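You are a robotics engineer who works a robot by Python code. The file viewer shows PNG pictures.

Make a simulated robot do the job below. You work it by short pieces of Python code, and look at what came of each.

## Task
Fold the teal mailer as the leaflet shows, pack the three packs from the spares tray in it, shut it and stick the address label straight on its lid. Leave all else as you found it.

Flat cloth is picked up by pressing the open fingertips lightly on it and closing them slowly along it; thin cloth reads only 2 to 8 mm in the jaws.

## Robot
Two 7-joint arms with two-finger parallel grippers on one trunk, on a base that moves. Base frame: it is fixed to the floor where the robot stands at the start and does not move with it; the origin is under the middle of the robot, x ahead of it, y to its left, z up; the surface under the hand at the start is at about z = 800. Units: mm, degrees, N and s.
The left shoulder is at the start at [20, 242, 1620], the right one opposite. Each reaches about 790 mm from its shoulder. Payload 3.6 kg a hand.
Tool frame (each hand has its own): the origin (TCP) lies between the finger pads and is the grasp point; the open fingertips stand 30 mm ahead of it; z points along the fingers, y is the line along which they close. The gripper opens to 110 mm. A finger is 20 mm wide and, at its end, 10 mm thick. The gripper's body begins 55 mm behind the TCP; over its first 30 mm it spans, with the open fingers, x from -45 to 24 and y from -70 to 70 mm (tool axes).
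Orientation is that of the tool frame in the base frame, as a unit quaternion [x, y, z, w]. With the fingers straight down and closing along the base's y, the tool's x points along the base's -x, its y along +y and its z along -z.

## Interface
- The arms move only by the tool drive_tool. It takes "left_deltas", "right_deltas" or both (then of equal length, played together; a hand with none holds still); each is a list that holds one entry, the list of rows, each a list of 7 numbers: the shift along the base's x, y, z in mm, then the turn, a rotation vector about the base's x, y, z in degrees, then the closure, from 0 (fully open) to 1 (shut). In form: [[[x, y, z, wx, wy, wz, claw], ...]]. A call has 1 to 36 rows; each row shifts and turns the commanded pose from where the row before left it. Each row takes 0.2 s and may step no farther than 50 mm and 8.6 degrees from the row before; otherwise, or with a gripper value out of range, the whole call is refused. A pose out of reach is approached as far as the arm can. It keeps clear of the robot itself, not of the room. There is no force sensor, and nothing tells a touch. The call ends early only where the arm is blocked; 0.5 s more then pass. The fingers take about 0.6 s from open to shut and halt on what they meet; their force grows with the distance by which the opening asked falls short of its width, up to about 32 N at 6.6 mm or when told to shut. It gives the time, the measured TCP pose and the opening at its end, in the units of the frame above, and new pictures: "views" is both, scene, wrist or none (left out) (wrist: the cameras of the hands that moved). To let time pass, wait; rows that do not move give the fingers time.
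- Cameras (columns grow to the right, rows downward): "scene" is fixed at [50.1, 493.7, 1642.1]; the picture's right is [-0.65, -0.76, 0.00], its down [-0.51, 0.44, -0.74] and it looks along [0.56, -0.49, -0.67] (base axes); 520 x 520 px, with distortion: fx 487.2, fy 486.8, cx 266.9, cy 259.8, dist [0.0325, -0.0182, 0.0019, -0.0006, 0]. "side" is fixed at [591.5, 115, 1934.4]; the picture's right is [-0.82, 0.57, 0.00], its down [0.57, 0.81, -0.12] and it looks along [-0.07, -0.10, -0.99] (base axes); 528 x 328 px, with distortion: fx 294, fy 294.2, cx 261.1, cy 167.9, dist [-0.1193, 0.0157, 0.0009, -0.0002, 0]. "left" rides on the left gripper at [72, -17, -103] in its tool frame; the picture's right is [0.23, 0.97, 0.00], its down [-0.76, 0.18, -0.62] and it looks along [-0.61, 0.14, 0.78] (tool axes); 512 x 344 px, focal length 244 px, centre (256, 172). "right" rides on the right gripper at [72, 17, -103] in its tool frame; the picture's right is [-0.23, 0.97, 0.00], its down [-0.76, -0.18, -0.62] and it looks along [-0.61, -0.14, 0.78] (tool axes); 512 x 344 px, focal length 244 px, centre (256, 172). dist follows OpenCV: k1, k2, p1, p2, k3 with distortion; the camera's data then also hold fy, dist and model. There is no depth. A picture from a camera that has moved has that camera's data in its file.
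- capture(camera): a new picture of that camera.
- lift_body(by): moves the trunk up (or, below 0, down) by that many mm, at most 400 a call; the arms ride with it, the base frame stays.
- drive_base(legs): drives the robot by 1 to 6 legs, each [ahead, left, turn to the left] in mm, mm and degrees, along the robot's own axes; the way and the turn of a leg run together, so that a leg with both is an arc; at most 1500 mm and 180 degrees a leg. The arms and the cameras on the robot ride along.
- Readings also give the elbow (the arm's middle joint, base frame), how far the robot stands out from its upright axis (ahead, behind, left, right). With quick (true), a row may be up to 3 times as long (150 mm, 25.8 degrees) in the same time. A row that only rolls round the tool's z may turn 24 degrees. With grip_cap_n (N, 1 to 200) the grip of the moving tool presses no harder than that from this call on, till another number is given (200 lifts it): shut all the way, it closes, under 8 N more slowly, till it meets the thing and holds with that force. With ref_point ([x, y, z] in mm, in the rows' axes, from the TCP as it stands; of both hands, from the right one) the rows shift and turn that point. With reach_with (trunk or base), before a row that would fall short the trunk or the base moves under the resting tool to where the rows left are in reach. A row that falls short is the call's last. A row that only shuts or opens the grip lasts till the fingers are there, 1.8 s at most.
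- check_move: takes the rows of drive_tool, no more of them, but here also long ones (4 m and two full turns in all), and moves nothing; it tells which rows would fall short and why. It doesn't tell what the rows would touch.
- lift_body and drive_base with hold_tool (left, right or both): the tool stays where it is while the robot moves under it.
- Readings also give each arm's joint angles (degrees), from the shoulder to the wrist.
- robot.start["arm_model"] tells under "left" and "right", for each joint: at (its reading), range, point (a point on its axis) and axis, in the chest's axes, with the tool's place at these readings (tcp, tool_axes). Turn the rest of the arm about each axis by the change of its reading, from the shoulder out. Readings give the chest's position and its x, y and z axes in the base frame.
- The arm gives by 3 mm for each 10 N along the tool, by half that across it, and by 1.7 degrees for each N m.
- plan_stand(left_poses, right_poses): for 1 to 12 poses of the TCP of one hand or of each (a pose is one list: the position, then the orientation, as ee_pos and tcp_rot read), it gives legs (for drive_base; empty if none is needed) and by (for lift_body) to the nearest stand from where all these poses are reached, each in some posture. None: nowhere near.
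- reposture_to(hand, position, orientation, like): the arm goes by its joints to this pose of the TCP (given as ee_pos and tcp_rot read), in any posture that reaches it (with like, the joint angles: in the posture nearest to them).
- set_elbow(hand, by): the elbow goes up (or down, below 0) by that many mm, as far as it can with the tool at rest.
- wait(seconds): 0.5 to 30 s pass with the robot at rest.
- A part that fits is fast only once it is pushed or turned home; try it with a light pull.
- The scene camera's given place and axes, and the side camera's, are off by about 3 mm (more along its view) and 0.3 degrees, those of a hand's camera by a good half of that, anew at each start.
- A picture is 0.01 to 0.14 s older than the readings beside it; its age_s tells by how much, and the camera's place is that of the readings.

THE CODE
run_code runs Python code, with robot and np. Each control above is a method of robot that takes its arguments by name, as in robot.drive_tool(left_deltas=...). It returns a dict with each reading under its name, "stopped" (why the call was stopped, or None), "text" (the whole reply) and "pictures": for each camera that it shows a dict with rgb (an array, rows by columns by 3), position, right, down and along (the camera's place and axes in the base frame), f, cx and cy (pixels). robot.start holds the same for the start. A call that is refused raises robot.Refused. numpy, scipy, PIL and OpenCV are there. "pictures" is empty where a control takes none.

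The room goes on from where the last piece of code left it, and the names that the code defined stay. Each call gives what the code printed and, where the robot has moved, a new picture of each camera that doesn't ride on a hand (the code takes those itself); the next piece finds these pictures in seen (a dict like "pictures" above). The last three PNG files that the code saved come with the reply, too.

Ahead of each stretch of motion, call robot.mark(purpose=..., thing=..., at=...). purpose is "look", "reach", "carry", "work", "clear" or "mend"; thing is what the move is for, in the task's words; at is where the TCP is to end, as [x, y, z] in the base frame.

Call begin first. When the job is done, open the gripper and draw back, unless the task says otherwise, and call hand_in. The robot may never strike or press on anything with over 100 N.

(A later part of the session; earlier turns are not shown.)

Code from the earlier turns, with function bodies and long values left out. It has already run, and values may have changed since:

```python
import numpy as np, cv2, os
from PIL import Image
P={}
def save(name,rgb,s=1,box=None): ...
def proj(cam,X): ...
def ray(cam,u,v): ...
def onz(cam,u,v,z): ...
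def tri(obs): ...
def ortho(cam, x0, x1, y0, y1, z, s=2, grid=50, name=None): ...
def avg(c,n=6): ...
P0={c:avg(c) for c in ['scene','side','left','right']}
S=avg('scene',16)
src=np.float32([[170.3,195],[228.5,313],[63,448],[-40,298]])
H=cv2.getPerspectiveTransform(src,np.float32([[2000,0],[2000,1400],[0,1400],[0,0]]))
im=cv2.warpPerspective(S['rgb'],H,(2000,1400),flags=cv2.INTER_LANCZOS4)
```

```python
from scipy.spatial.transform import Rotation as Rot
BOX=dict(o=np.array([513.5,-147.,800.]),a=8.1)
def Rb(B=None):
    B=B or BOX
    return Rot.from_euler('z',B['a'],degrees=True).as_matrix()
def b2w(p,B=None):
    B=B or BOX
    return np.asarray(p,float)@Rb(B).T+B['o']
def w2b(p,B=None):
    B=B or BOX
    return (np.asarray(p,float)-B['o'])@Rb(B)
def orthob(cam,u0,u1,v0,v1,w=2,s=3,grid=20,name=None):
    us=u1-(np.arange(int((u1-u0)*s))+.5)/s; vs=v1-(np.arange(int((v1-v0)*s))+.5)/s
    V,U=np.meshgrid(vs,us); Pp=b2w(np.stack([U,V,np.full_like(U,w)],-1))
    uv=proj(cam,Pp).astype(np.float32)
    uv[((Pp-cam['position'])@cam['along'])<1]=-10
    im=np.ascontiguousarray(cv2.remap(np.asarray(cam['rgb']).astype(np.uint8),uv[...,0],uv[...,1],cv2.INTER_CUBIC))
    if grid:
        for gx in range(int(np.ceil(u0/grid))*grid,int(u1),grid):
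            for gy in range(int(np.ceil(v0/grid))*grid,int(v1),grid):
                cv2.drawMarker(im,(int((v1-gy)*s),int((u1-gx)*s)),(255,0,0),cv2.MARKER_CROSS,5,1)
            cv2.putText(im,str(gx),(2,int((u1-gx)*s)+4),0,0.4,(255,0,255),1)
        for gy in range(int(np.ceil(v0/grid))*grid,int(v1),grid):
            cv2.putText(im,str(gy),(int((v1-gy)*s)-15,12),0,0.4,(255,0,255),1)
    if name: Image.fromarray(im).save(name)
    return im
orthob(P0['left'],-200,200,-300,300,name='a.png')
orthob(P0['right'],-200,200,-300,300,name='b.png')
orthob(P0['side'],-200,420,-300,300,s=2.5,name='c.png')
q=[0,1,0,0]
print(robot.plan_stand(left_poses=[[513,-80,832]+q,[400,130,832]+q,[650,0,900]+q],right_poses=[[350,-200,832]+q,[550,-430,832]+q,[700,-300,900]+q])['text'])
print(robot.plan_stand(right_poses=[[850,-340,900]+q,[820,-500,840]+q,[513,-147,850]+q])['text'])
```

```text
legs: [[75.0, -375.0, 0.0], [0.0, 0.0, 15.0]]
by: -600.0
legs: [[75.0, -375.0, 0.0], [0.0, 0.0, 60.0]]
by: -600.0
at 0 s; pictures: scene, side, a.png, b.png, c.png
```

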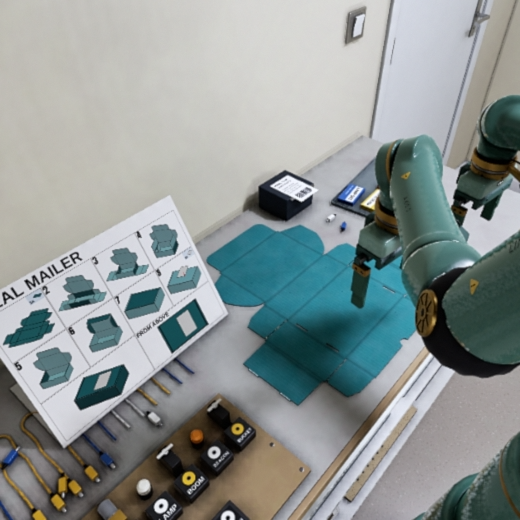

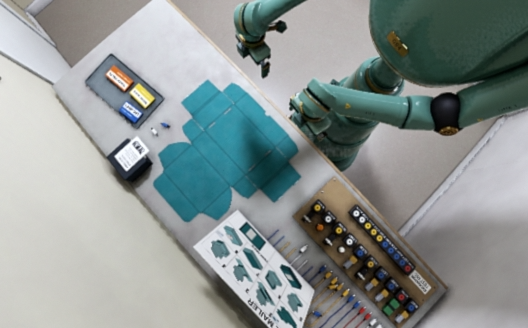

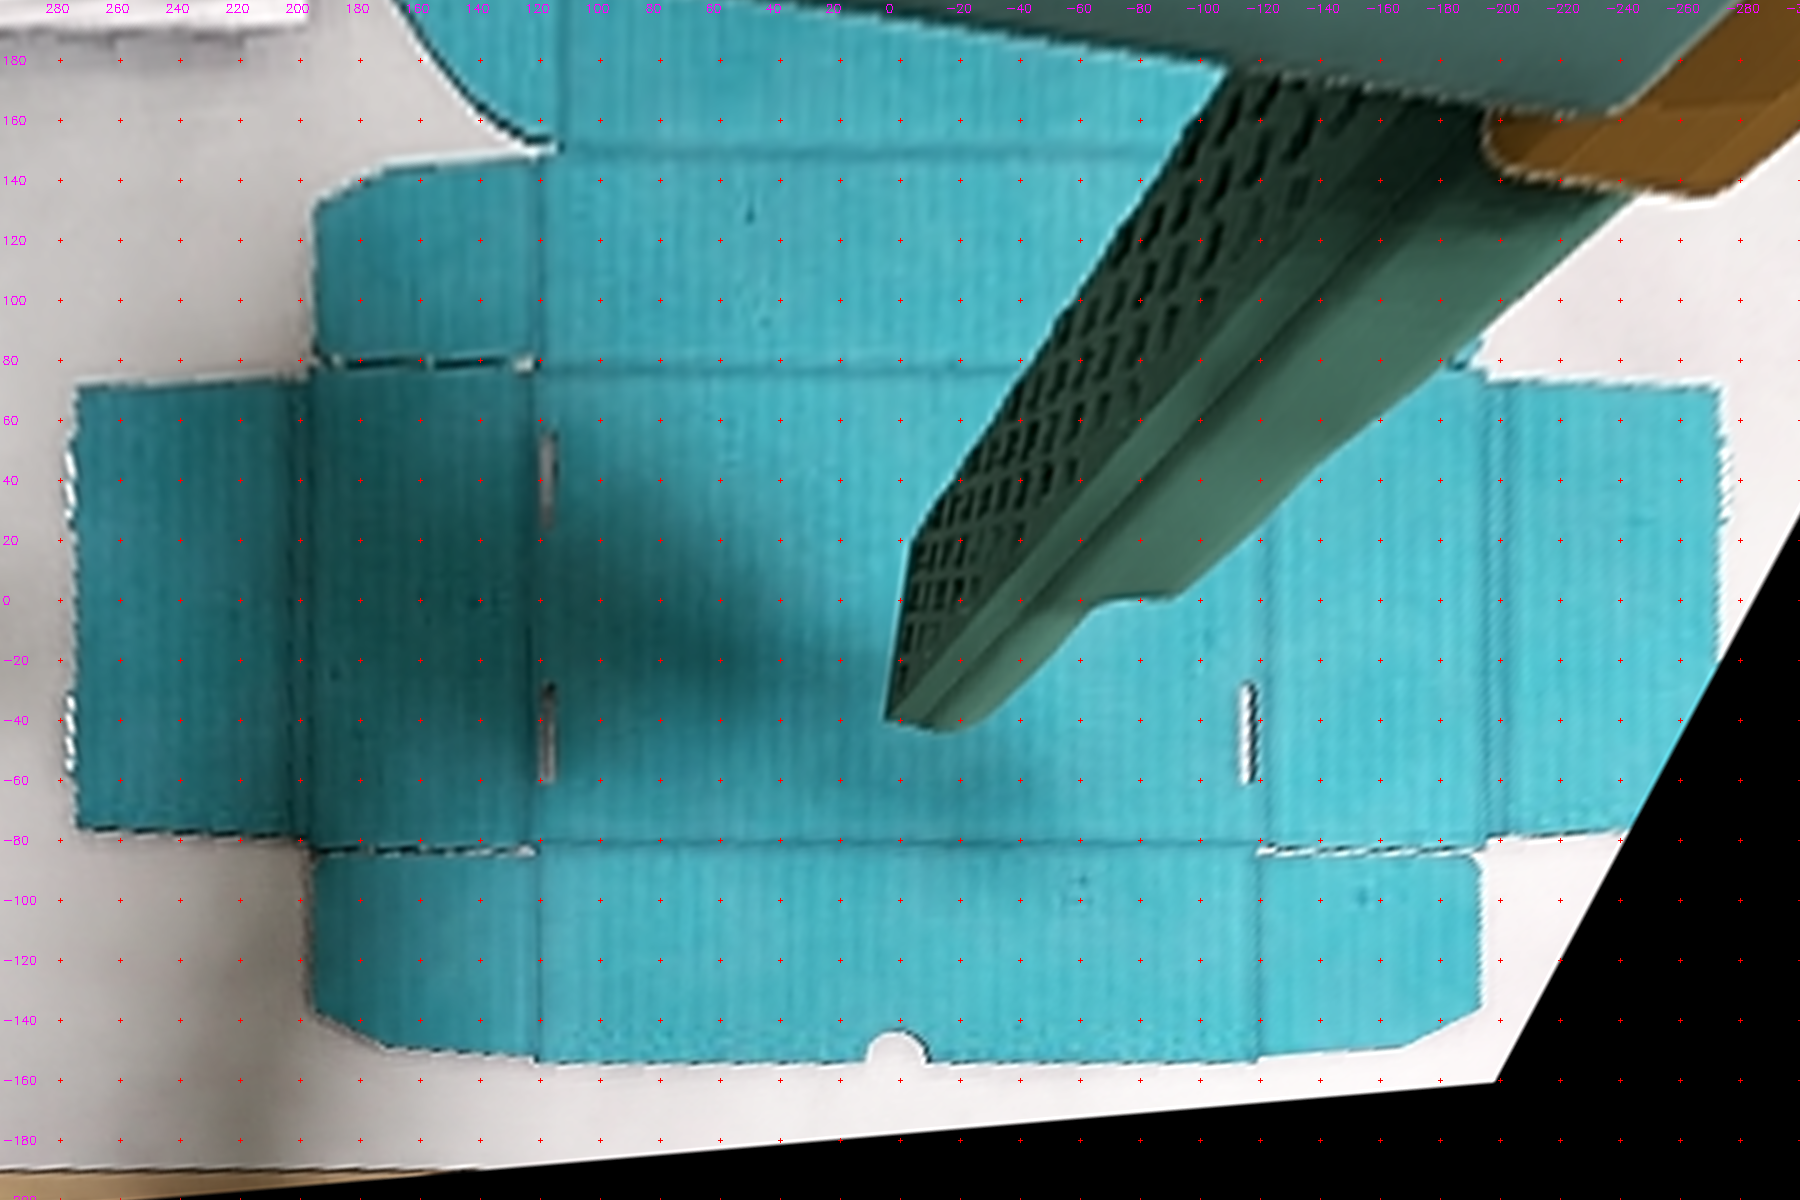

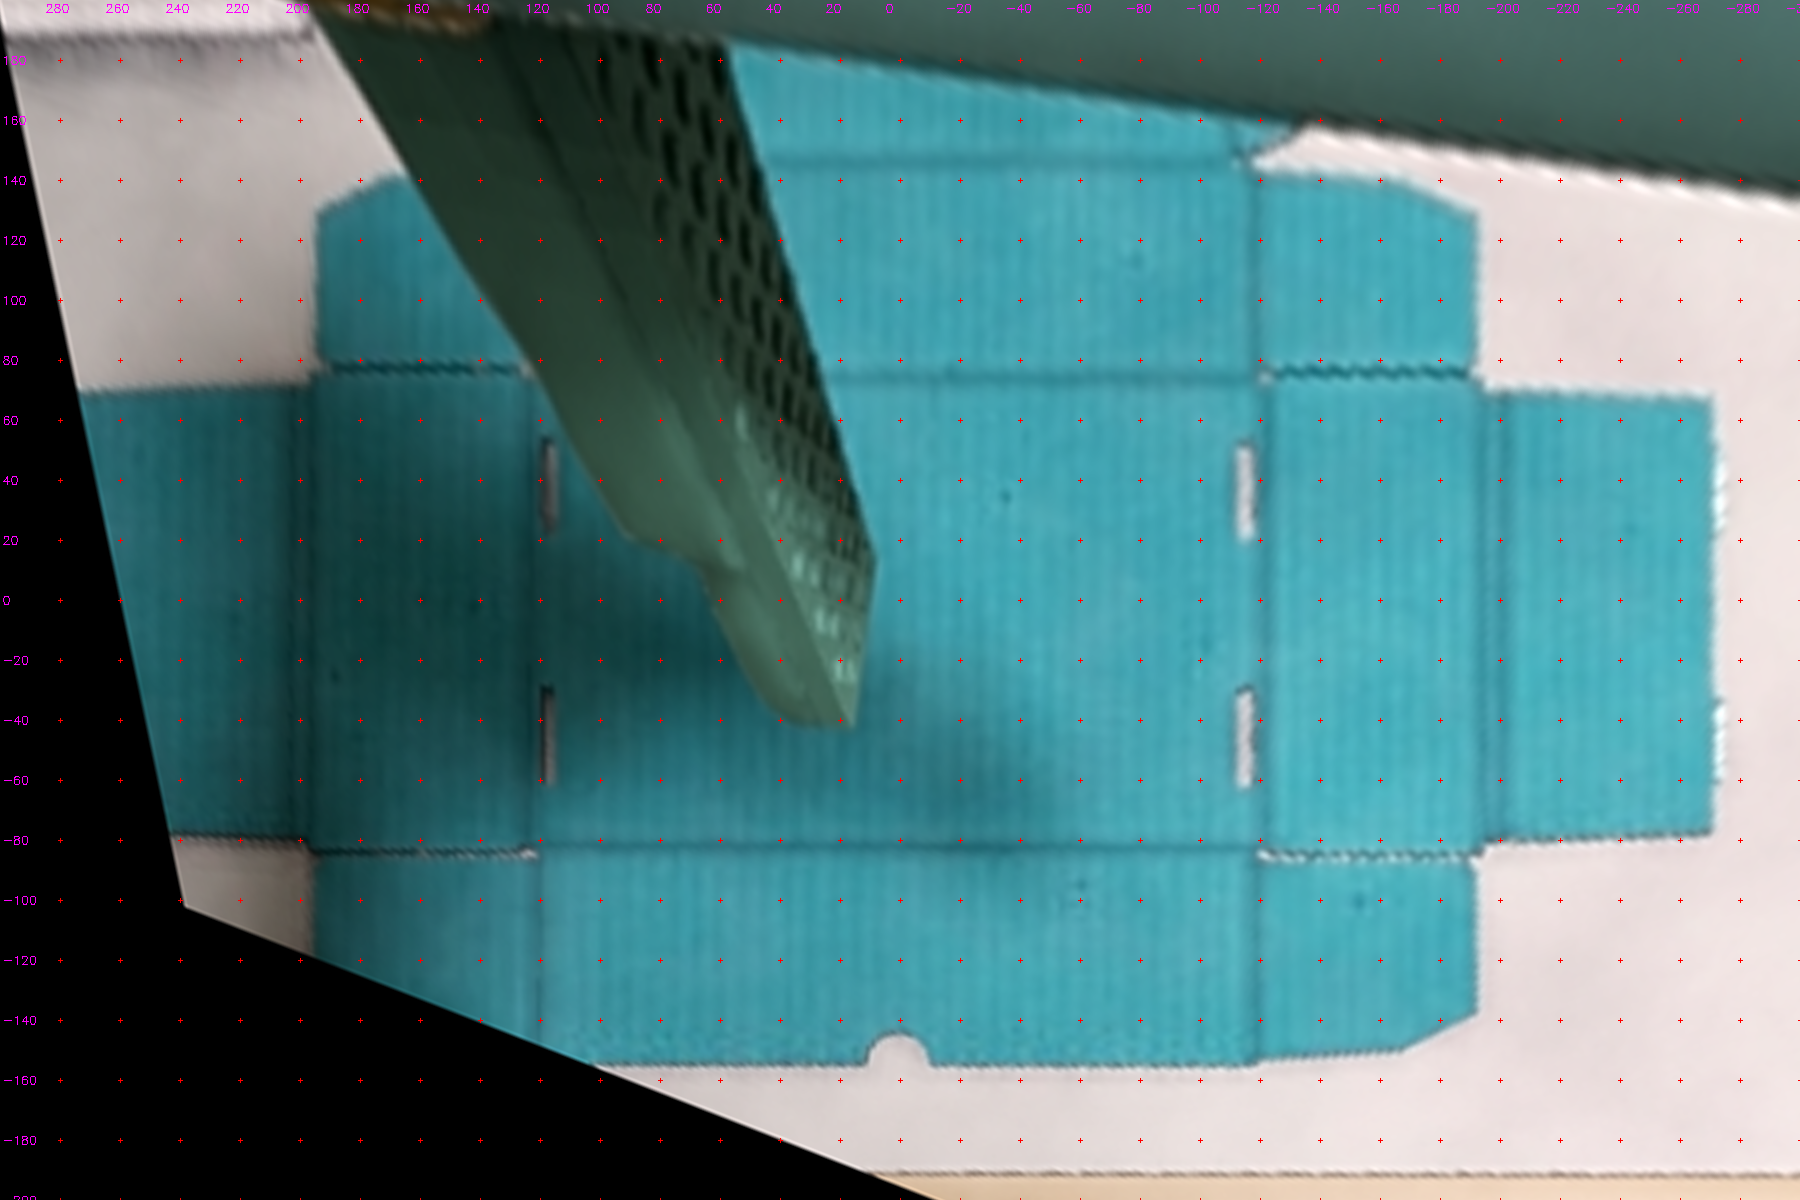

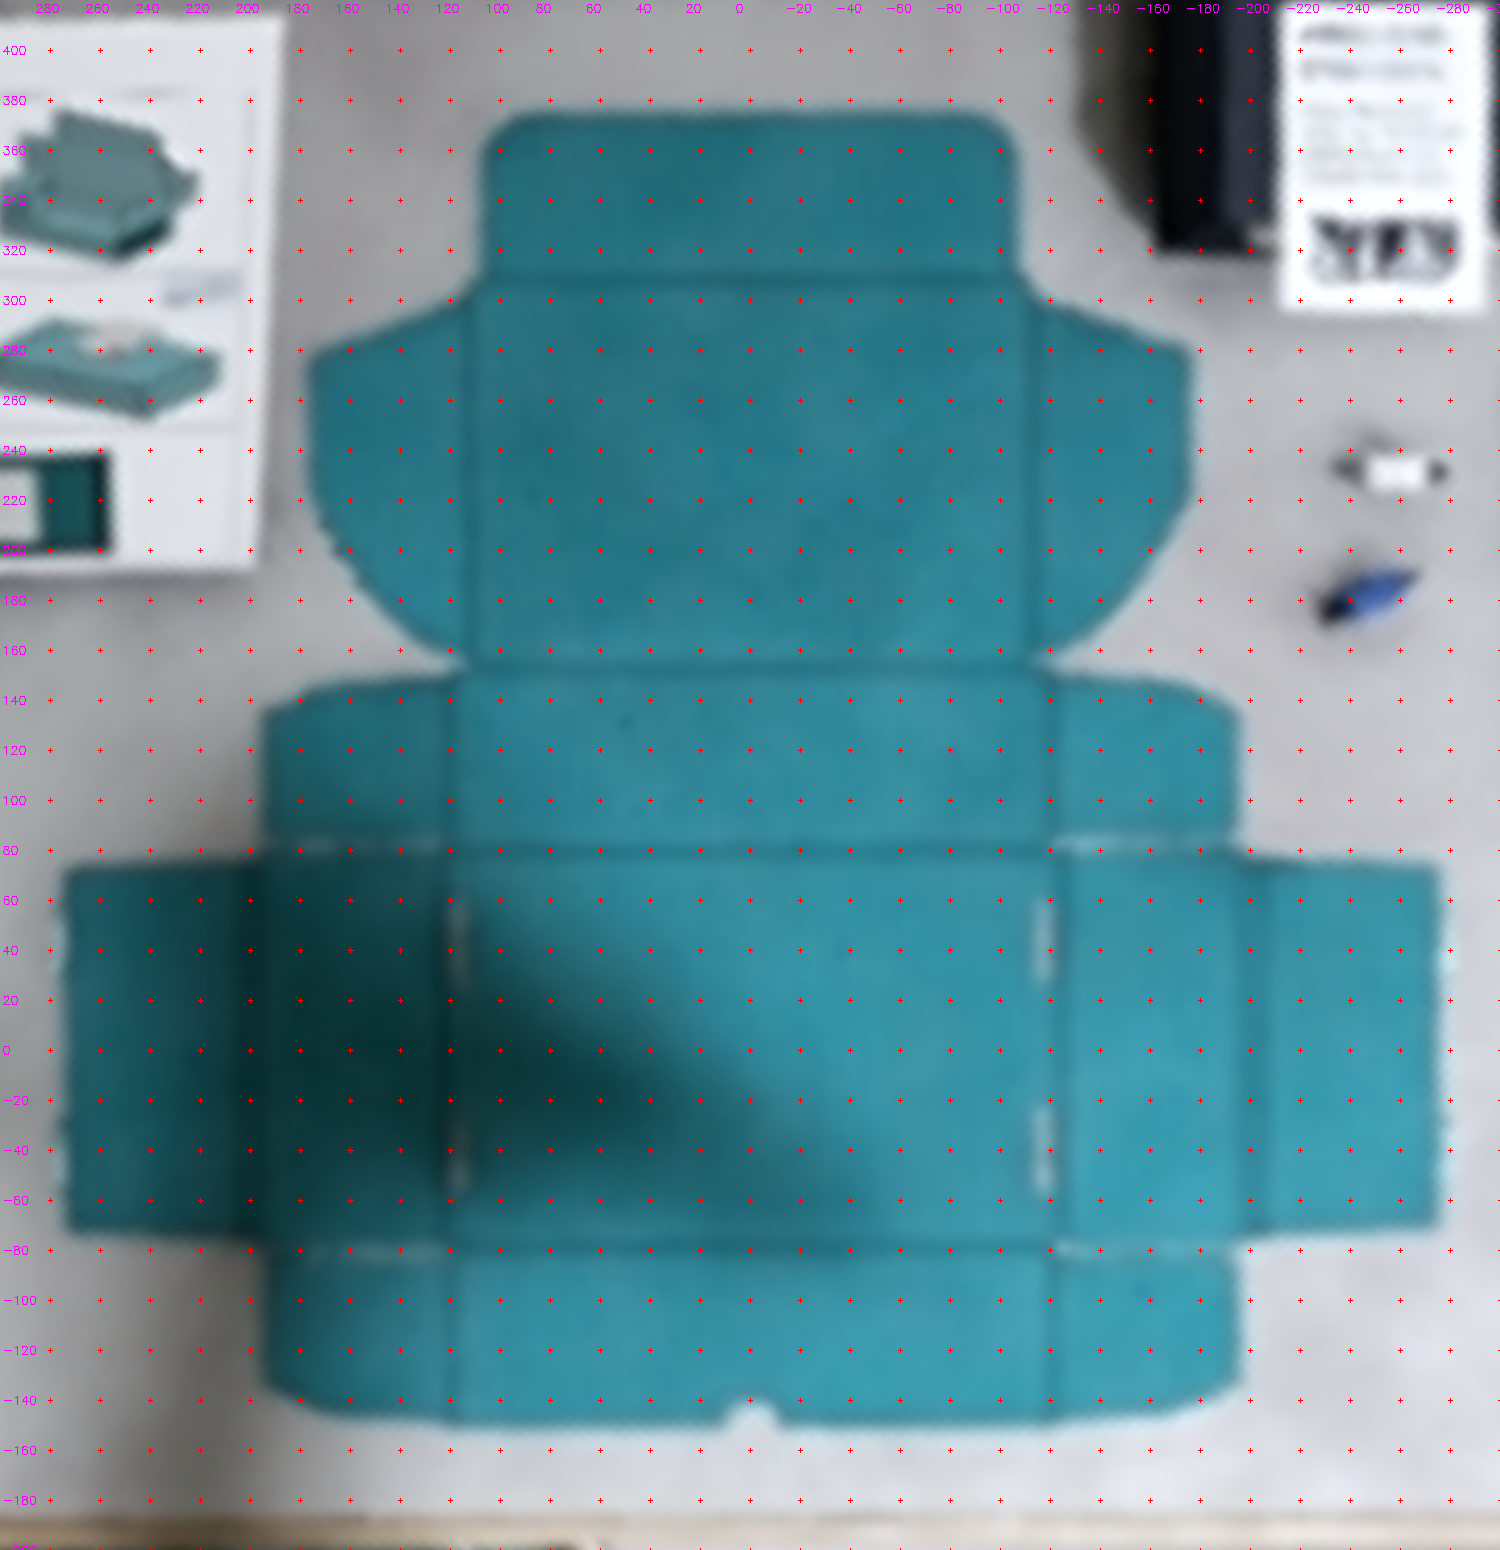

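```python
AM=robot.start['arm_model']
def rotm(ax,deg):
    ax=np.asarray(ax,float);ax=ax/np.linalg.norm(ax);a=np.radians(deg)
    K=np.array([[0,-ax[2],ax[1]],[ax[2],0,-ax[0]],[-ax[1],ax[0],0]]);return np.eye(3)+np.sin(a)*K+(1-np.cos(a))*K@K
def fk(h,q):
    m=AM[h];R=np.eye(3);t=np.zeros(3);pts=[];axs=[]
    for i in range(7):
        p=np.array(m['point'][i]);a=np.array(m['axis'][i])
        pts.append(R@p+t);axs.append(R@a)
        Ri=rotm(a,q[i]-m['at'][i]); t=R@(p-Ri@p)+t; R=R@Ri
    return R@np.array(m['tcp'])+t, R@np.array(m['tool_axes']).T, np.array(pts), np.array(axs)
def ik(h,p,R,q0,it=80,marg=3):
    q=np.array(q0,float);lim=np.array(AM[h]['range'])
    for k in range(it):
        pp,RR,pts,axs=fk(h,q)
        e=np.r_[p-pp,Rot.from_matrix(R@RR.T).as_rotvec()*200]
        if np.linalg.norm(e)<0.3: break
        J=np.vstack([np.cross(axs,pp-pts).T,axs.T*200])
        act=np.ones(7)
        for _ in range(3):
            Ja=J*act
            dq=np.degrees(Ja.T@np.linalg.solve(Ja@Ja.T+100*np.eye(6),e))
            bad=((q+dq<lim[:,0]+marg)&(dq<0)|(q+dq>lim[:,1]-marg)&(dq>0))&(act>0)&((q<lim[:,0]+marg+.01)|(q>lim[:,1]-marg-.01))
            if not bad.any():break
            act[bad]=0
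        dq*=min(1,15/max(abs(dq).max(),1e-9))
        q=np.clip(q+dq,lim[:,0]+marg,lim[:,1]-marg)
    return q,np.linalg.norm(e)
# max reach of wrist
for e in [2,5,10,20,30]:
    q=list(AM['left']['at']);q[3]=e
    _,_,pts,_=fk('left',q);print(e,np.linalg.norm(pts[5]-pts[1]))
for tgt in [[560,-242,832],[600,-242,832],[640,-242,832],[700,-242,832],[760,-242,832],[820,-242,832]]:
    d=np.array(tgt)-np.array(robot.start['right_ee_pos'])
    print(tgt,robot.check_move(right_deltas=[[list(d)+[0,0,0,0]]])['text'])
    print(robot.plan_stand(right_poses=[tgt+[0,1,0,0]])['text'])
```

```text
2 600.9070882737776
5 601.953181869176
10 602.7811228915366
20 601.0007585525573
30 594.6537279402565
[560, -242, 832] right hand would fall short: row 1 (row 1: the arm is stretched; short by 202.0 mm and 0.0 degrees; the last pose is in reach with the trunk moved by -400.0 mm; with reach_with the robot looks for a place from which the rows are in reach)
legs: []
by: -500.0
[600, -242, 832] right hand would fall short: row 1 (row 1: the arm is stretched; short by 228.0 mm and 0.0 degrees; the last pose is in reach with the trunk moved by -450.0 mm; with reach_with the robot looks for a place from which the rows are in reach)
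legs: []
by: -600.0
[640, -242, 832] right hand would fall short: row 1 (row 1: the arm is stretched; short by 256.0 mm and 0.0 degrees; the last pose is in reach with the trunk moved by -500.0 mm; with reach_with the robot looks for a place from which the rows are in reach)
legs: []
by: -700.0
[700, -242, 832] right hand would fall short: row 1 (row 1: the arm is stretched; short by 302.0 mm and 0.0 degrees; the last pose is in reach with the trunk moved by -600.0 mm; with reach_with the robot looks for a place from which the rows are in reach)
legs: [[0.0, 0.0, 30.0]]
by: -600.0
[760, -242, 832] right hand would fall short: row 1 (row 1: the arm is stretched; short by 349.0 mm and 0.0 degrees; the last pose is in reach with the trunk moved by -650.0 mm; with reach_with the robot looks for a place from which the rows are in reach)
legs: [[75.0, -150.0, 0.0], [0.0, 0.0, 30.0]]
by: -600.0
[820, -242, 832] right hand would fall short: row 1 (row 1: the arm is stretched; short by 399.0 mm and 0.0 degrees; no clear posture reaches the last pose from here; it does with the base 450.0 mm ahead and 0.0 to the left and the trunk moved by -300.0; with reach_with the robot looks for a place from which the rows are in reach)
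legs: [[75.0, -150.0, 0.0], [0.0, 0.0, 30.0]]
by: -600.0
at 0 s; pictures: scene, side
```

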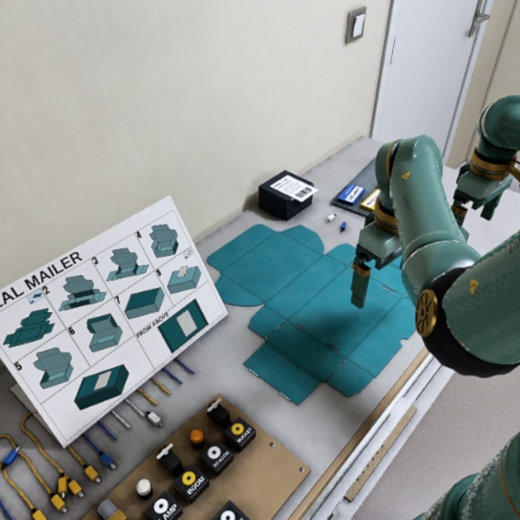

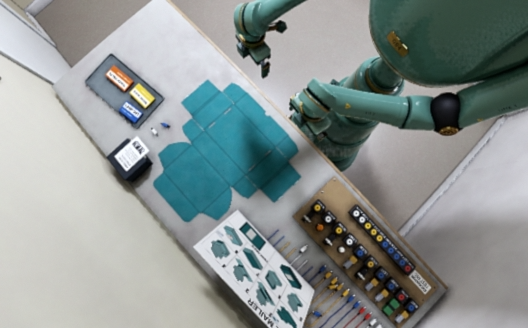

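```python
ST={}
def upd(r,sync=False):
    ST.update({k:v for k,v in r.items() if k not in('pictures','text')})
    if sync:
        for h in('left','right'):
            CMD[h]=[np.array(r[h+'_ee_pos'],float),Rot.from_quat(r[h+'_tcp_rot']).as_matrix(),CMD.get(h,[0,0,0.])[2]]
    return r
CMD={}
robot.mark(purpose='reach',thing='teal mailer',at=[420,-200,950])
r=upd(robot.drive_base(legs=[[20,-216,8]]),True);print(r['text'])
r=upd(robot.lift_body(by=-120),True);print(r['text'])
r=upd(robot.lift_body(by=-330,hold_tool='both'),True);print(r['text'])
```

```text
clock: 2.2
left_ee_pos: [381.6, -170.7, 1114.7]
left_tcp_rot: [-0.068, 0.998, 0.0, -0.001]
left_finger_gap: 110.0
left_joint angles: [18.5, -5.9, -44.2, 72.7, 44.0, -109.5, 79.2]
left_elbow: [144.3, -6.0, 1332.5]
right_ee_pos: [420.9, -429.2, 1094.8]
right_tcp_rot: [-0.068, 0.998, -0.001, 0.0]
right_finger_gap: 110.3
right_joint angles: [2.6, 5.6, -1.6, 88.2, 41.4, -110.4, 37.2]
right_elbow: [135.1, -473.7, 1312.1]
trunk travel left (down, up): [-733.0, 30.0]
robot x, y, heading: [36.1, -210.6, 7.8]
stands out: [410.0, 288.0, 303.0, 336.0]
chest position: [35.3, -210.7, 1619.2]
chest axes: [[0.9908, 0.135, -0.0003], [-0.135, 0.9908, -0.001], [0.0001, 0.0011, 1.0]]
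clock: 4.2
left_ee_pos: [381.6, -171.1, 995.3]
left_tcp_rot: [-0.067, 0.998, 0.0, -0.001]
left_finger_gap: 110.0
left_joint angles: [18.3, -5.8, -44.0, 73.4, 43.9, -110.0, 79.2]
left_elbow: [144.3, -3.2, 1214.6]
right_ee_pos: [419.4, -430.6, 976.0]
right_tcp_rot: [-0.068, 0.998, 0.0, 0.0]
right_finger_gap: 110.3
right_joint angles: [3.0, -2.7, 7.7, 88.8, 33.1, -111.0, 28.4]
right_elbow: [129.5, -430.8, 1188.3]
trunk travel left (down, up): [-613.0, 150.0]
robot x, y, heading: [36.1, -210.3, 7.7]
stands out: [407.0, 288.0, 301.0, 337.0]
chest position: [37.4, -211.9, 1500.3]
chest axes: [[0.9909, 0.1348, -0.0057], [-0.1348, 0.9909, 0.0], [0.0057, 0.0008, 1.0]]
clock: 5.2
left_ee_pos: [381.7, -173.1, 996.1]
left_tcp_rot: [-0.068, 0.998, 0.0, -0.001]
left_finger_gap: 110.0
left_joint angles: [17.6, -6.3, -42.6, 77.6, 45.7, -115.9, 81.7]
left_elbow: [143.9, -6.3, 1193.9]
left hand out of reach, approached as far as the arm can: row 1
right_ee_pos: [419.5, -430.6, 975.7]
right_tcp_rot: [-0.067, 0.998, 0.0, 0.0]
right_finger_gap: 110.3
right_joint angles: [3.0, -4.7, 9.4, 93.0, 33.9, -116.4, 29.2]
right_elbow: [127.0, -424.2, 1172.6]
trunk travel left (down, up): [-593.0, 170.0]
robot x, y, heading: [36.1, -210.3, 7.7]
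stands out: [407.0, 288.0, 301.0, 337.0]
chest position: [38.9, -210.8, 1480.0]
chest axes: [[0.9908, 0.1348, -0.008], [-0.1348, 0.9909, 0.0001], [0.0079, 0.001, 1.0]]
at 5 s; pictures: scene, side
```

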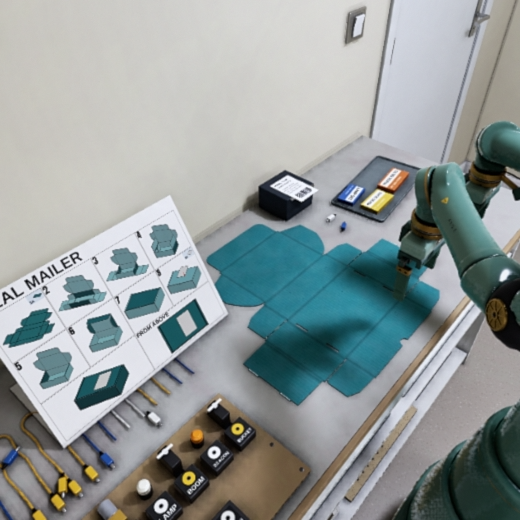

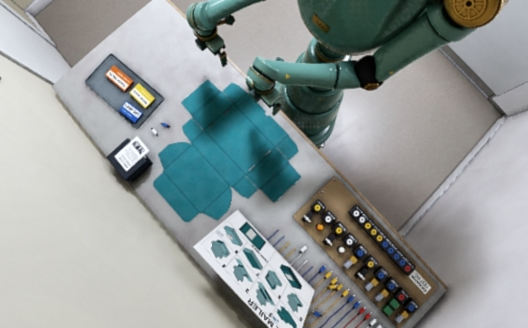

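```python
for h in ['left','right']:
    print(robot.check_move(**{h+'_deltas':[[[0,0,30,0,0,0,0]]*10]})['text'])
def chest():
    return np.array(ST['chest position']),np.array(ST['chest axes']).T
for h in ['left','right']:
    c,Rc=chest();p,R,pts,_=fk(h,ST[h+'_joint angles']);print(c+Rc@p,ST[h+'_ee_pos'],c+Rc@pts[3])
P1={c:avg(c,4) for c in ['scene','side','left','right']}
save('a.png',P1['left']['rgb'],2);save('b.png',P1['right']['rgb'],2)
save('c.png',P1['side']['rgb'],3,(150,0,450,200))
```

```text
every row is in reach
every row is in reach
[ 381.52848054 -171.28010131  995.67700582] [381.7, -173.1, 996.1] [ 143.34854366   -6.85911221 1192.14913868]
[ 419.50497652 -427.85937991  975.18358916] [419.5, -430.6, 975.7] [ 130.23596517 -421.19541152 1170.37470739]
at 5 s; pictures: scene, side, a.png, b.png, c.png
```

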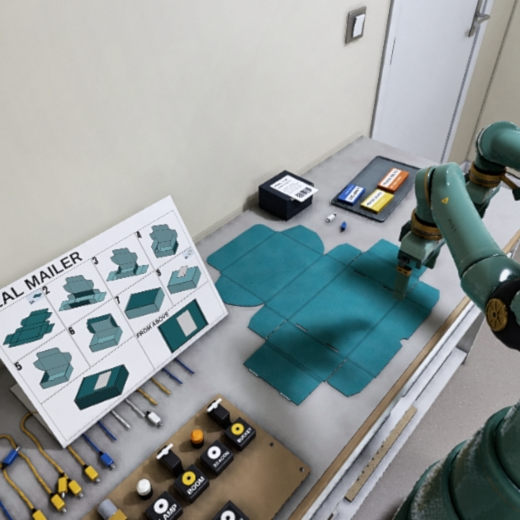

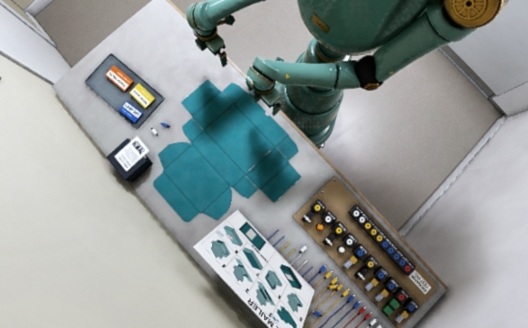

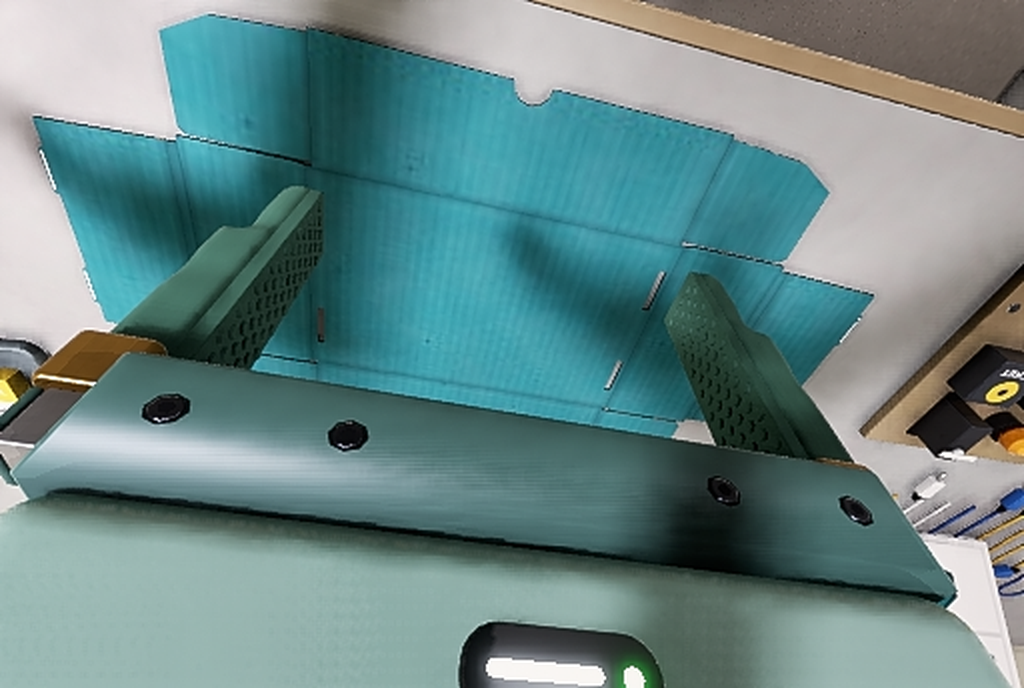

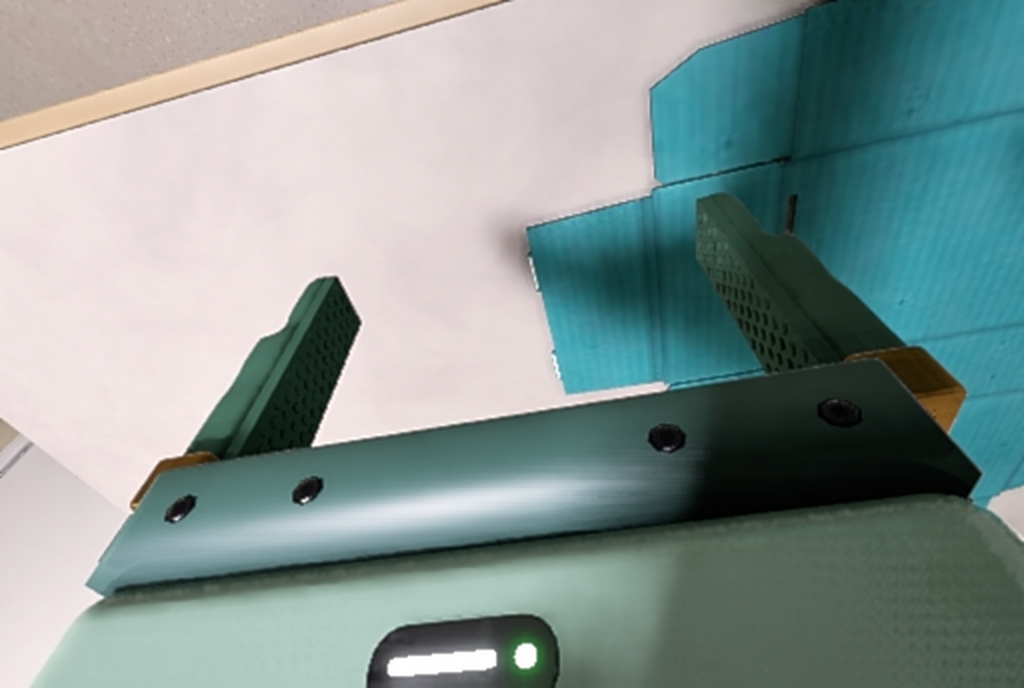

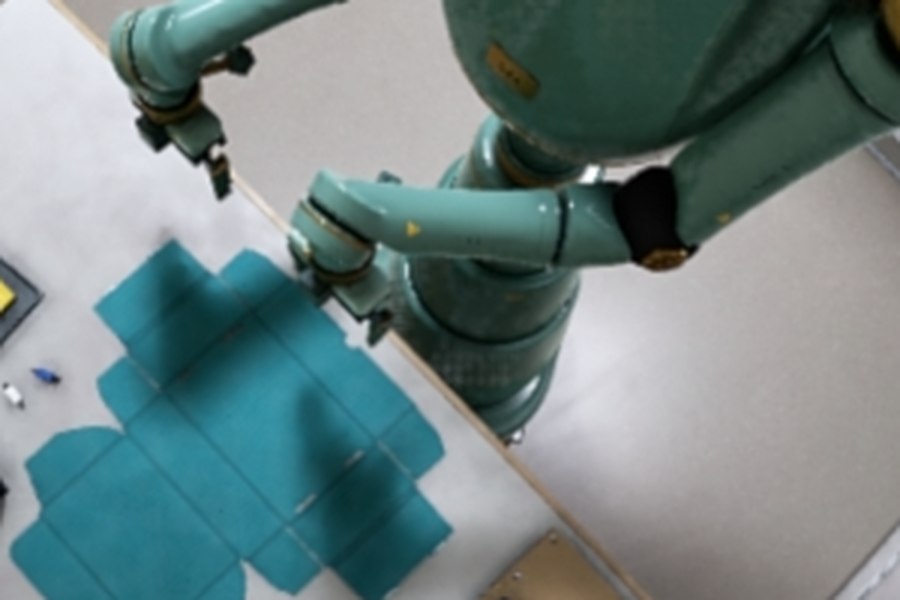

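```python
BOX=dict(o=np.array([514.5,-146.5,800.]),a=8.1)
BOX['o']=np.array([512.5,-146.7,800.])
orthob(P1['left'],-200,140,-300,300,w=3,name='a.png')
orthob(P1['right'],-200,140,-300,300,w=3,name='b.png')
orthob(P1['scene'],-200,420,-300,300,w=3,s=2.5,name='c.png')
```

```text
at 5 s; pictures: a.png, b.png, c.png
```

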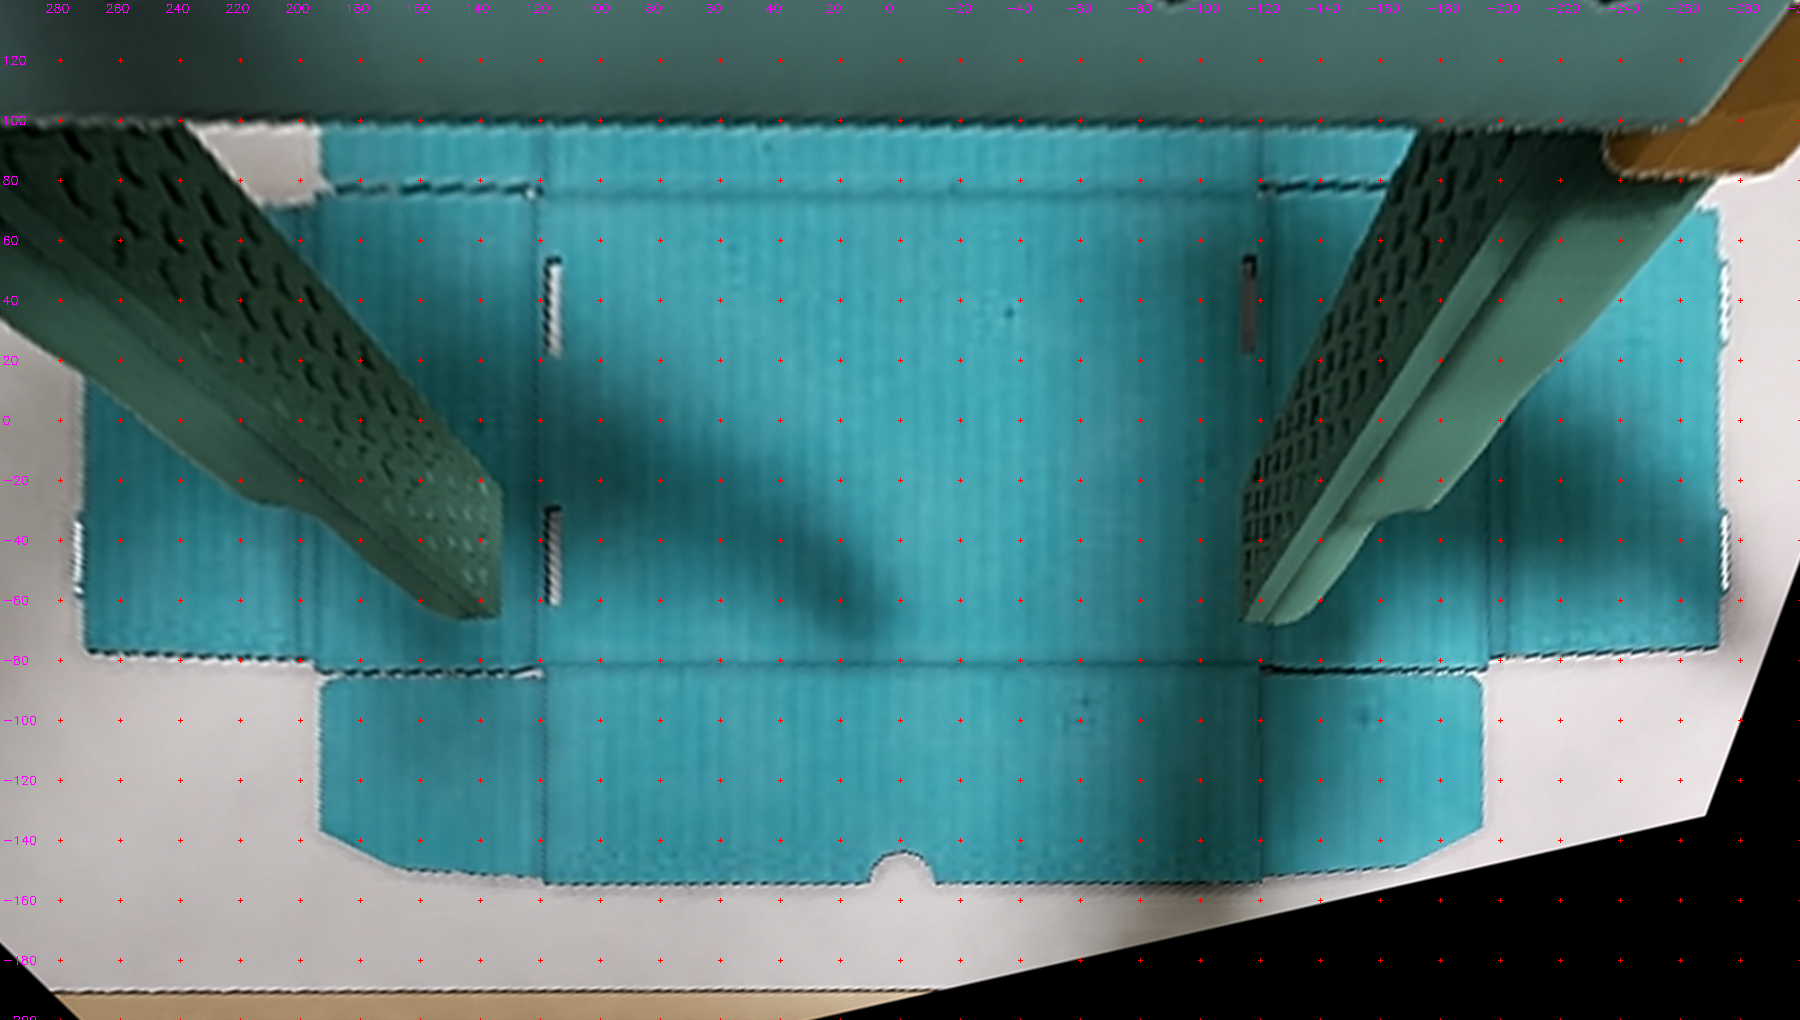

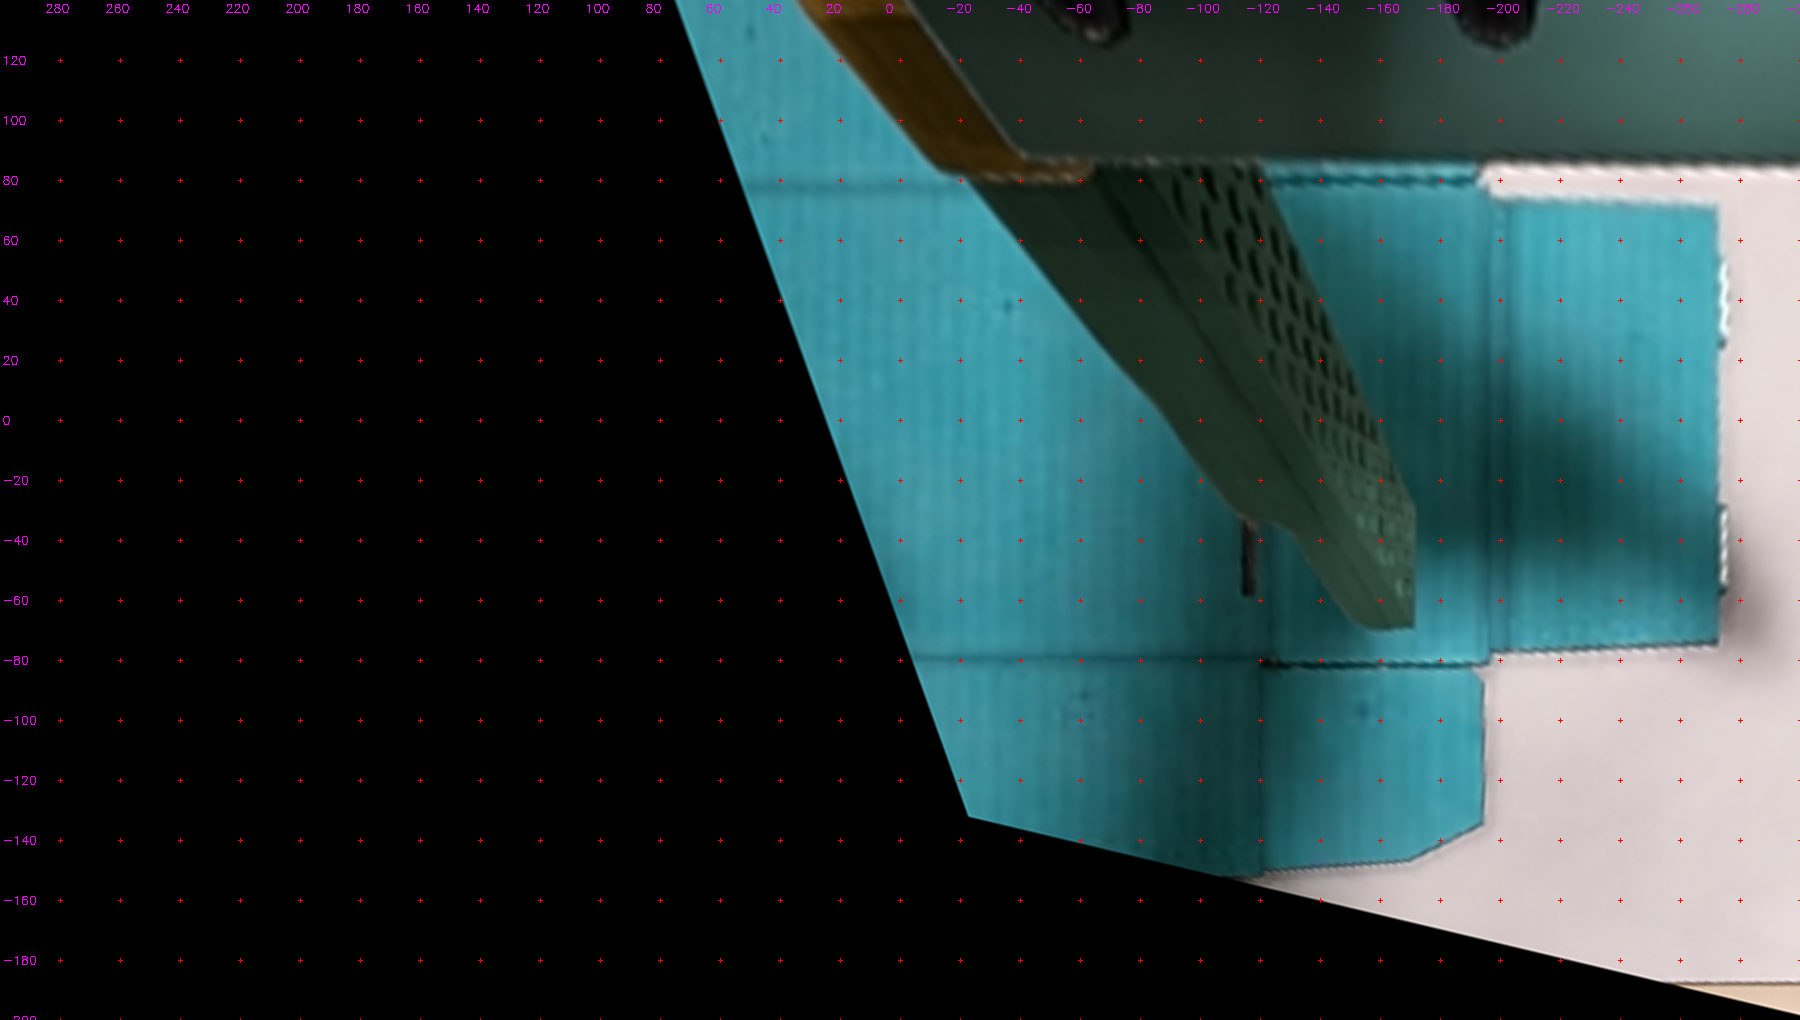

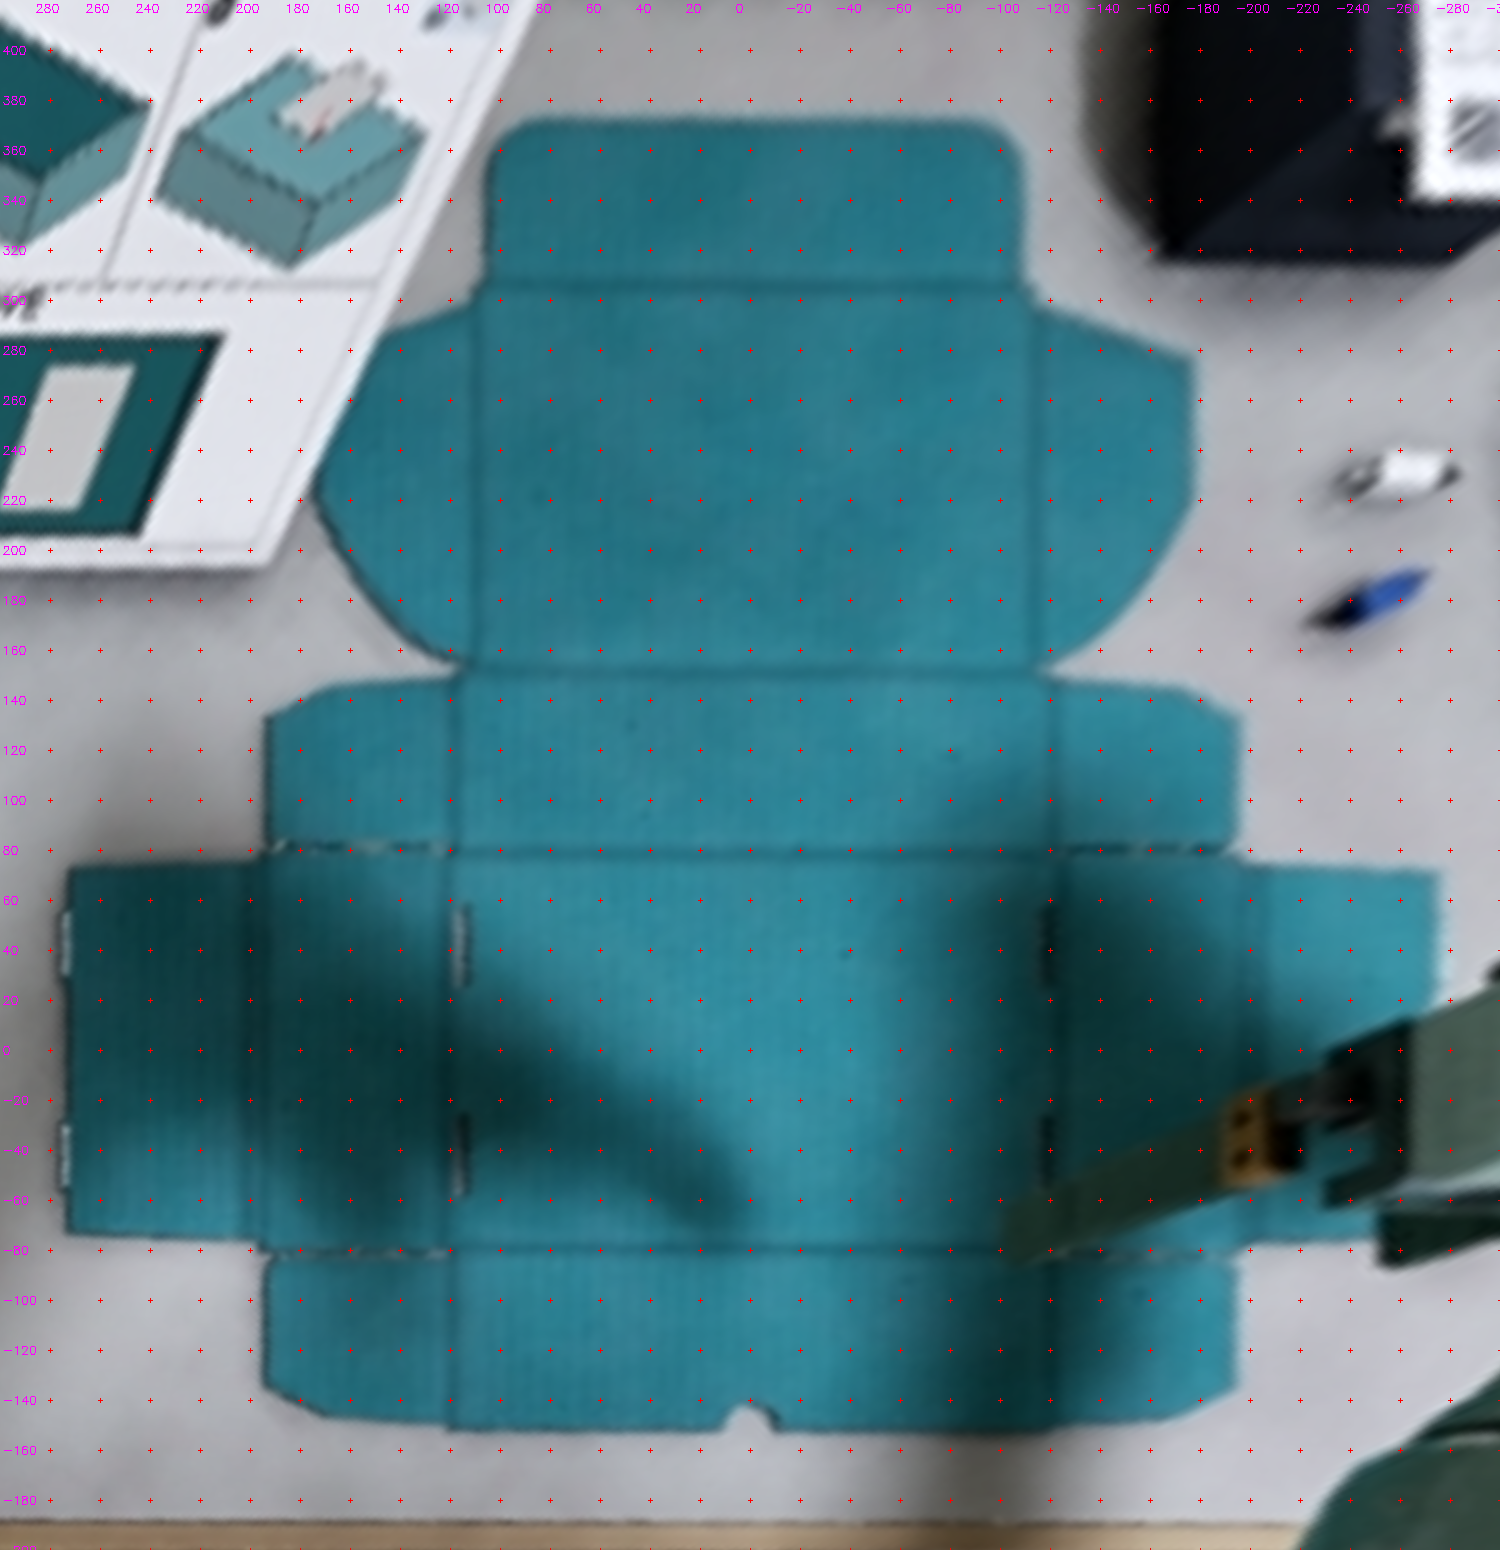

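```python
BOX['o']=np.array([511.8,-147.3,800.])
robot.mark(purpose='reach',thing='teal mailer',at=[420,-200,950])
r=upd(robot.set_elbow(hand='left',by=70));print(r['left_elbow'],r['left_joint angles'],r['stopped'])
r=upd(robot.lift_body(by=-270,hold_tool='both'),True);print(r['text'])
```

```text
[241.2, 71.4, 1257.1] [44.5, 7.4, -84.5, 77.7, 74.2, -95.6, 101.1] None
clock: 7.4
left_ee_pos: [380.6, -171.7, 994.4]
left_tcp_rot: [-0.068, 0.998, 0.0, -0.001]
left_finger_gap: 110.0
left_joint angles: [44.9, 7.7, -84.5, 78.5, 74.9, -96.2, 101.6]
left_elbow: [244.2, 70.9, 1255.8]
right_ee_pos: [420.1, -429.0, 975.4]
right_tcp_rot: [-0.068, 0.998, 0.0, -0.001]
right_finger_gap: 110.3
right_joint angles: [3.1, -5.0, 9.7, 93.8, 34.1, -117.5, 29.4]
right_elbow: [129.0, -419.6, 1169.5]
right hand out of reach, approached as far as the arm can: row 1
trunk travel left (down, up): [-587.0, 176.0]
robot x, y, heading: [36.1, -210.3, 7.7]
stands out: [408.0, 288.0, 318.0, 337.0]
chest position: [39.8, -212.1, 1476.6]
chest axes: [[0.9908, 0.1348, -0.0087], [-0.1348, 0.9909, 0.0], [0.0086, 0.0011, 1.0]]
at 7 s; pictures: scene, side
```

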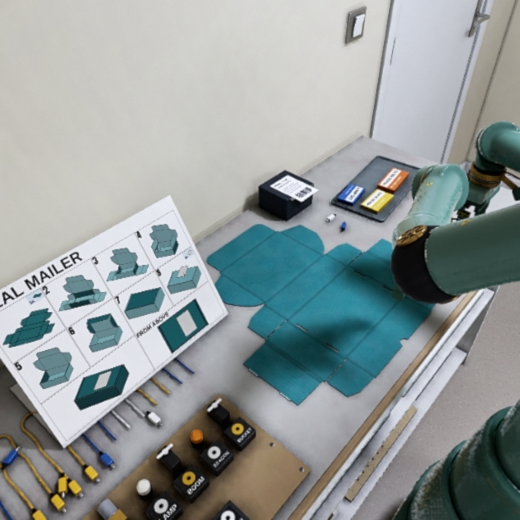

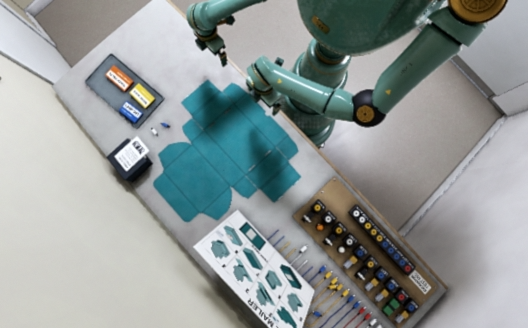

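```python
r=upd(robot.set_elbow(hand='right',by=70));print(r['right_elbow'],r['right_joint angles'],r['stopped'])
r=upd(robot.lift_body(by=-265,hold_tool='both'),True);print(r['text'])
```

```text
[205.7, -608.4, 1232.9] [16.5, 38.2, -43.7, 94.1, 68.3, -97.5, 66.2] None
clock: 13.6
left_ee_pos: [380.6, -172.2, 994.2]
left_tcp_rot: [-0.067, 0.998, 0.0, -0.001]
left_finger_gap: 110.0
left_joint angles: [83.6, 12.0, -81.6, 113.7, 123.6, -124.9, 143.6]
left_elbow: [362.7, 113.8, 1140.6]
right_ee_pos: [421.6, -428.1, 975.5]
right_tcp_rot: [-0.068, 0.998, 0.0, 0.0]
right_finger_gap: 110.3
right_joint angles: [50.3, 60.3, -45.8, 133.7, 124.4, -133.5, 112.0]
right_elbow: [299.3, -683.4, 1095.6]
trunk travel left (down, up): [-322.0, 441.0]
robot x, y, heading: [36.1, -210.3, 7.7]
stands out: [436.0, 288.0, 339.0, 575.0]
chest position: [81.2, -206.5, 1211.6]
chest axes: [[0.9829, 0.1338, -0.1266], [-0.1348, 0.9909, 0.0001], [0.1254, 0.017, 0.992]]
at 14 s; pictures: scene, side
```

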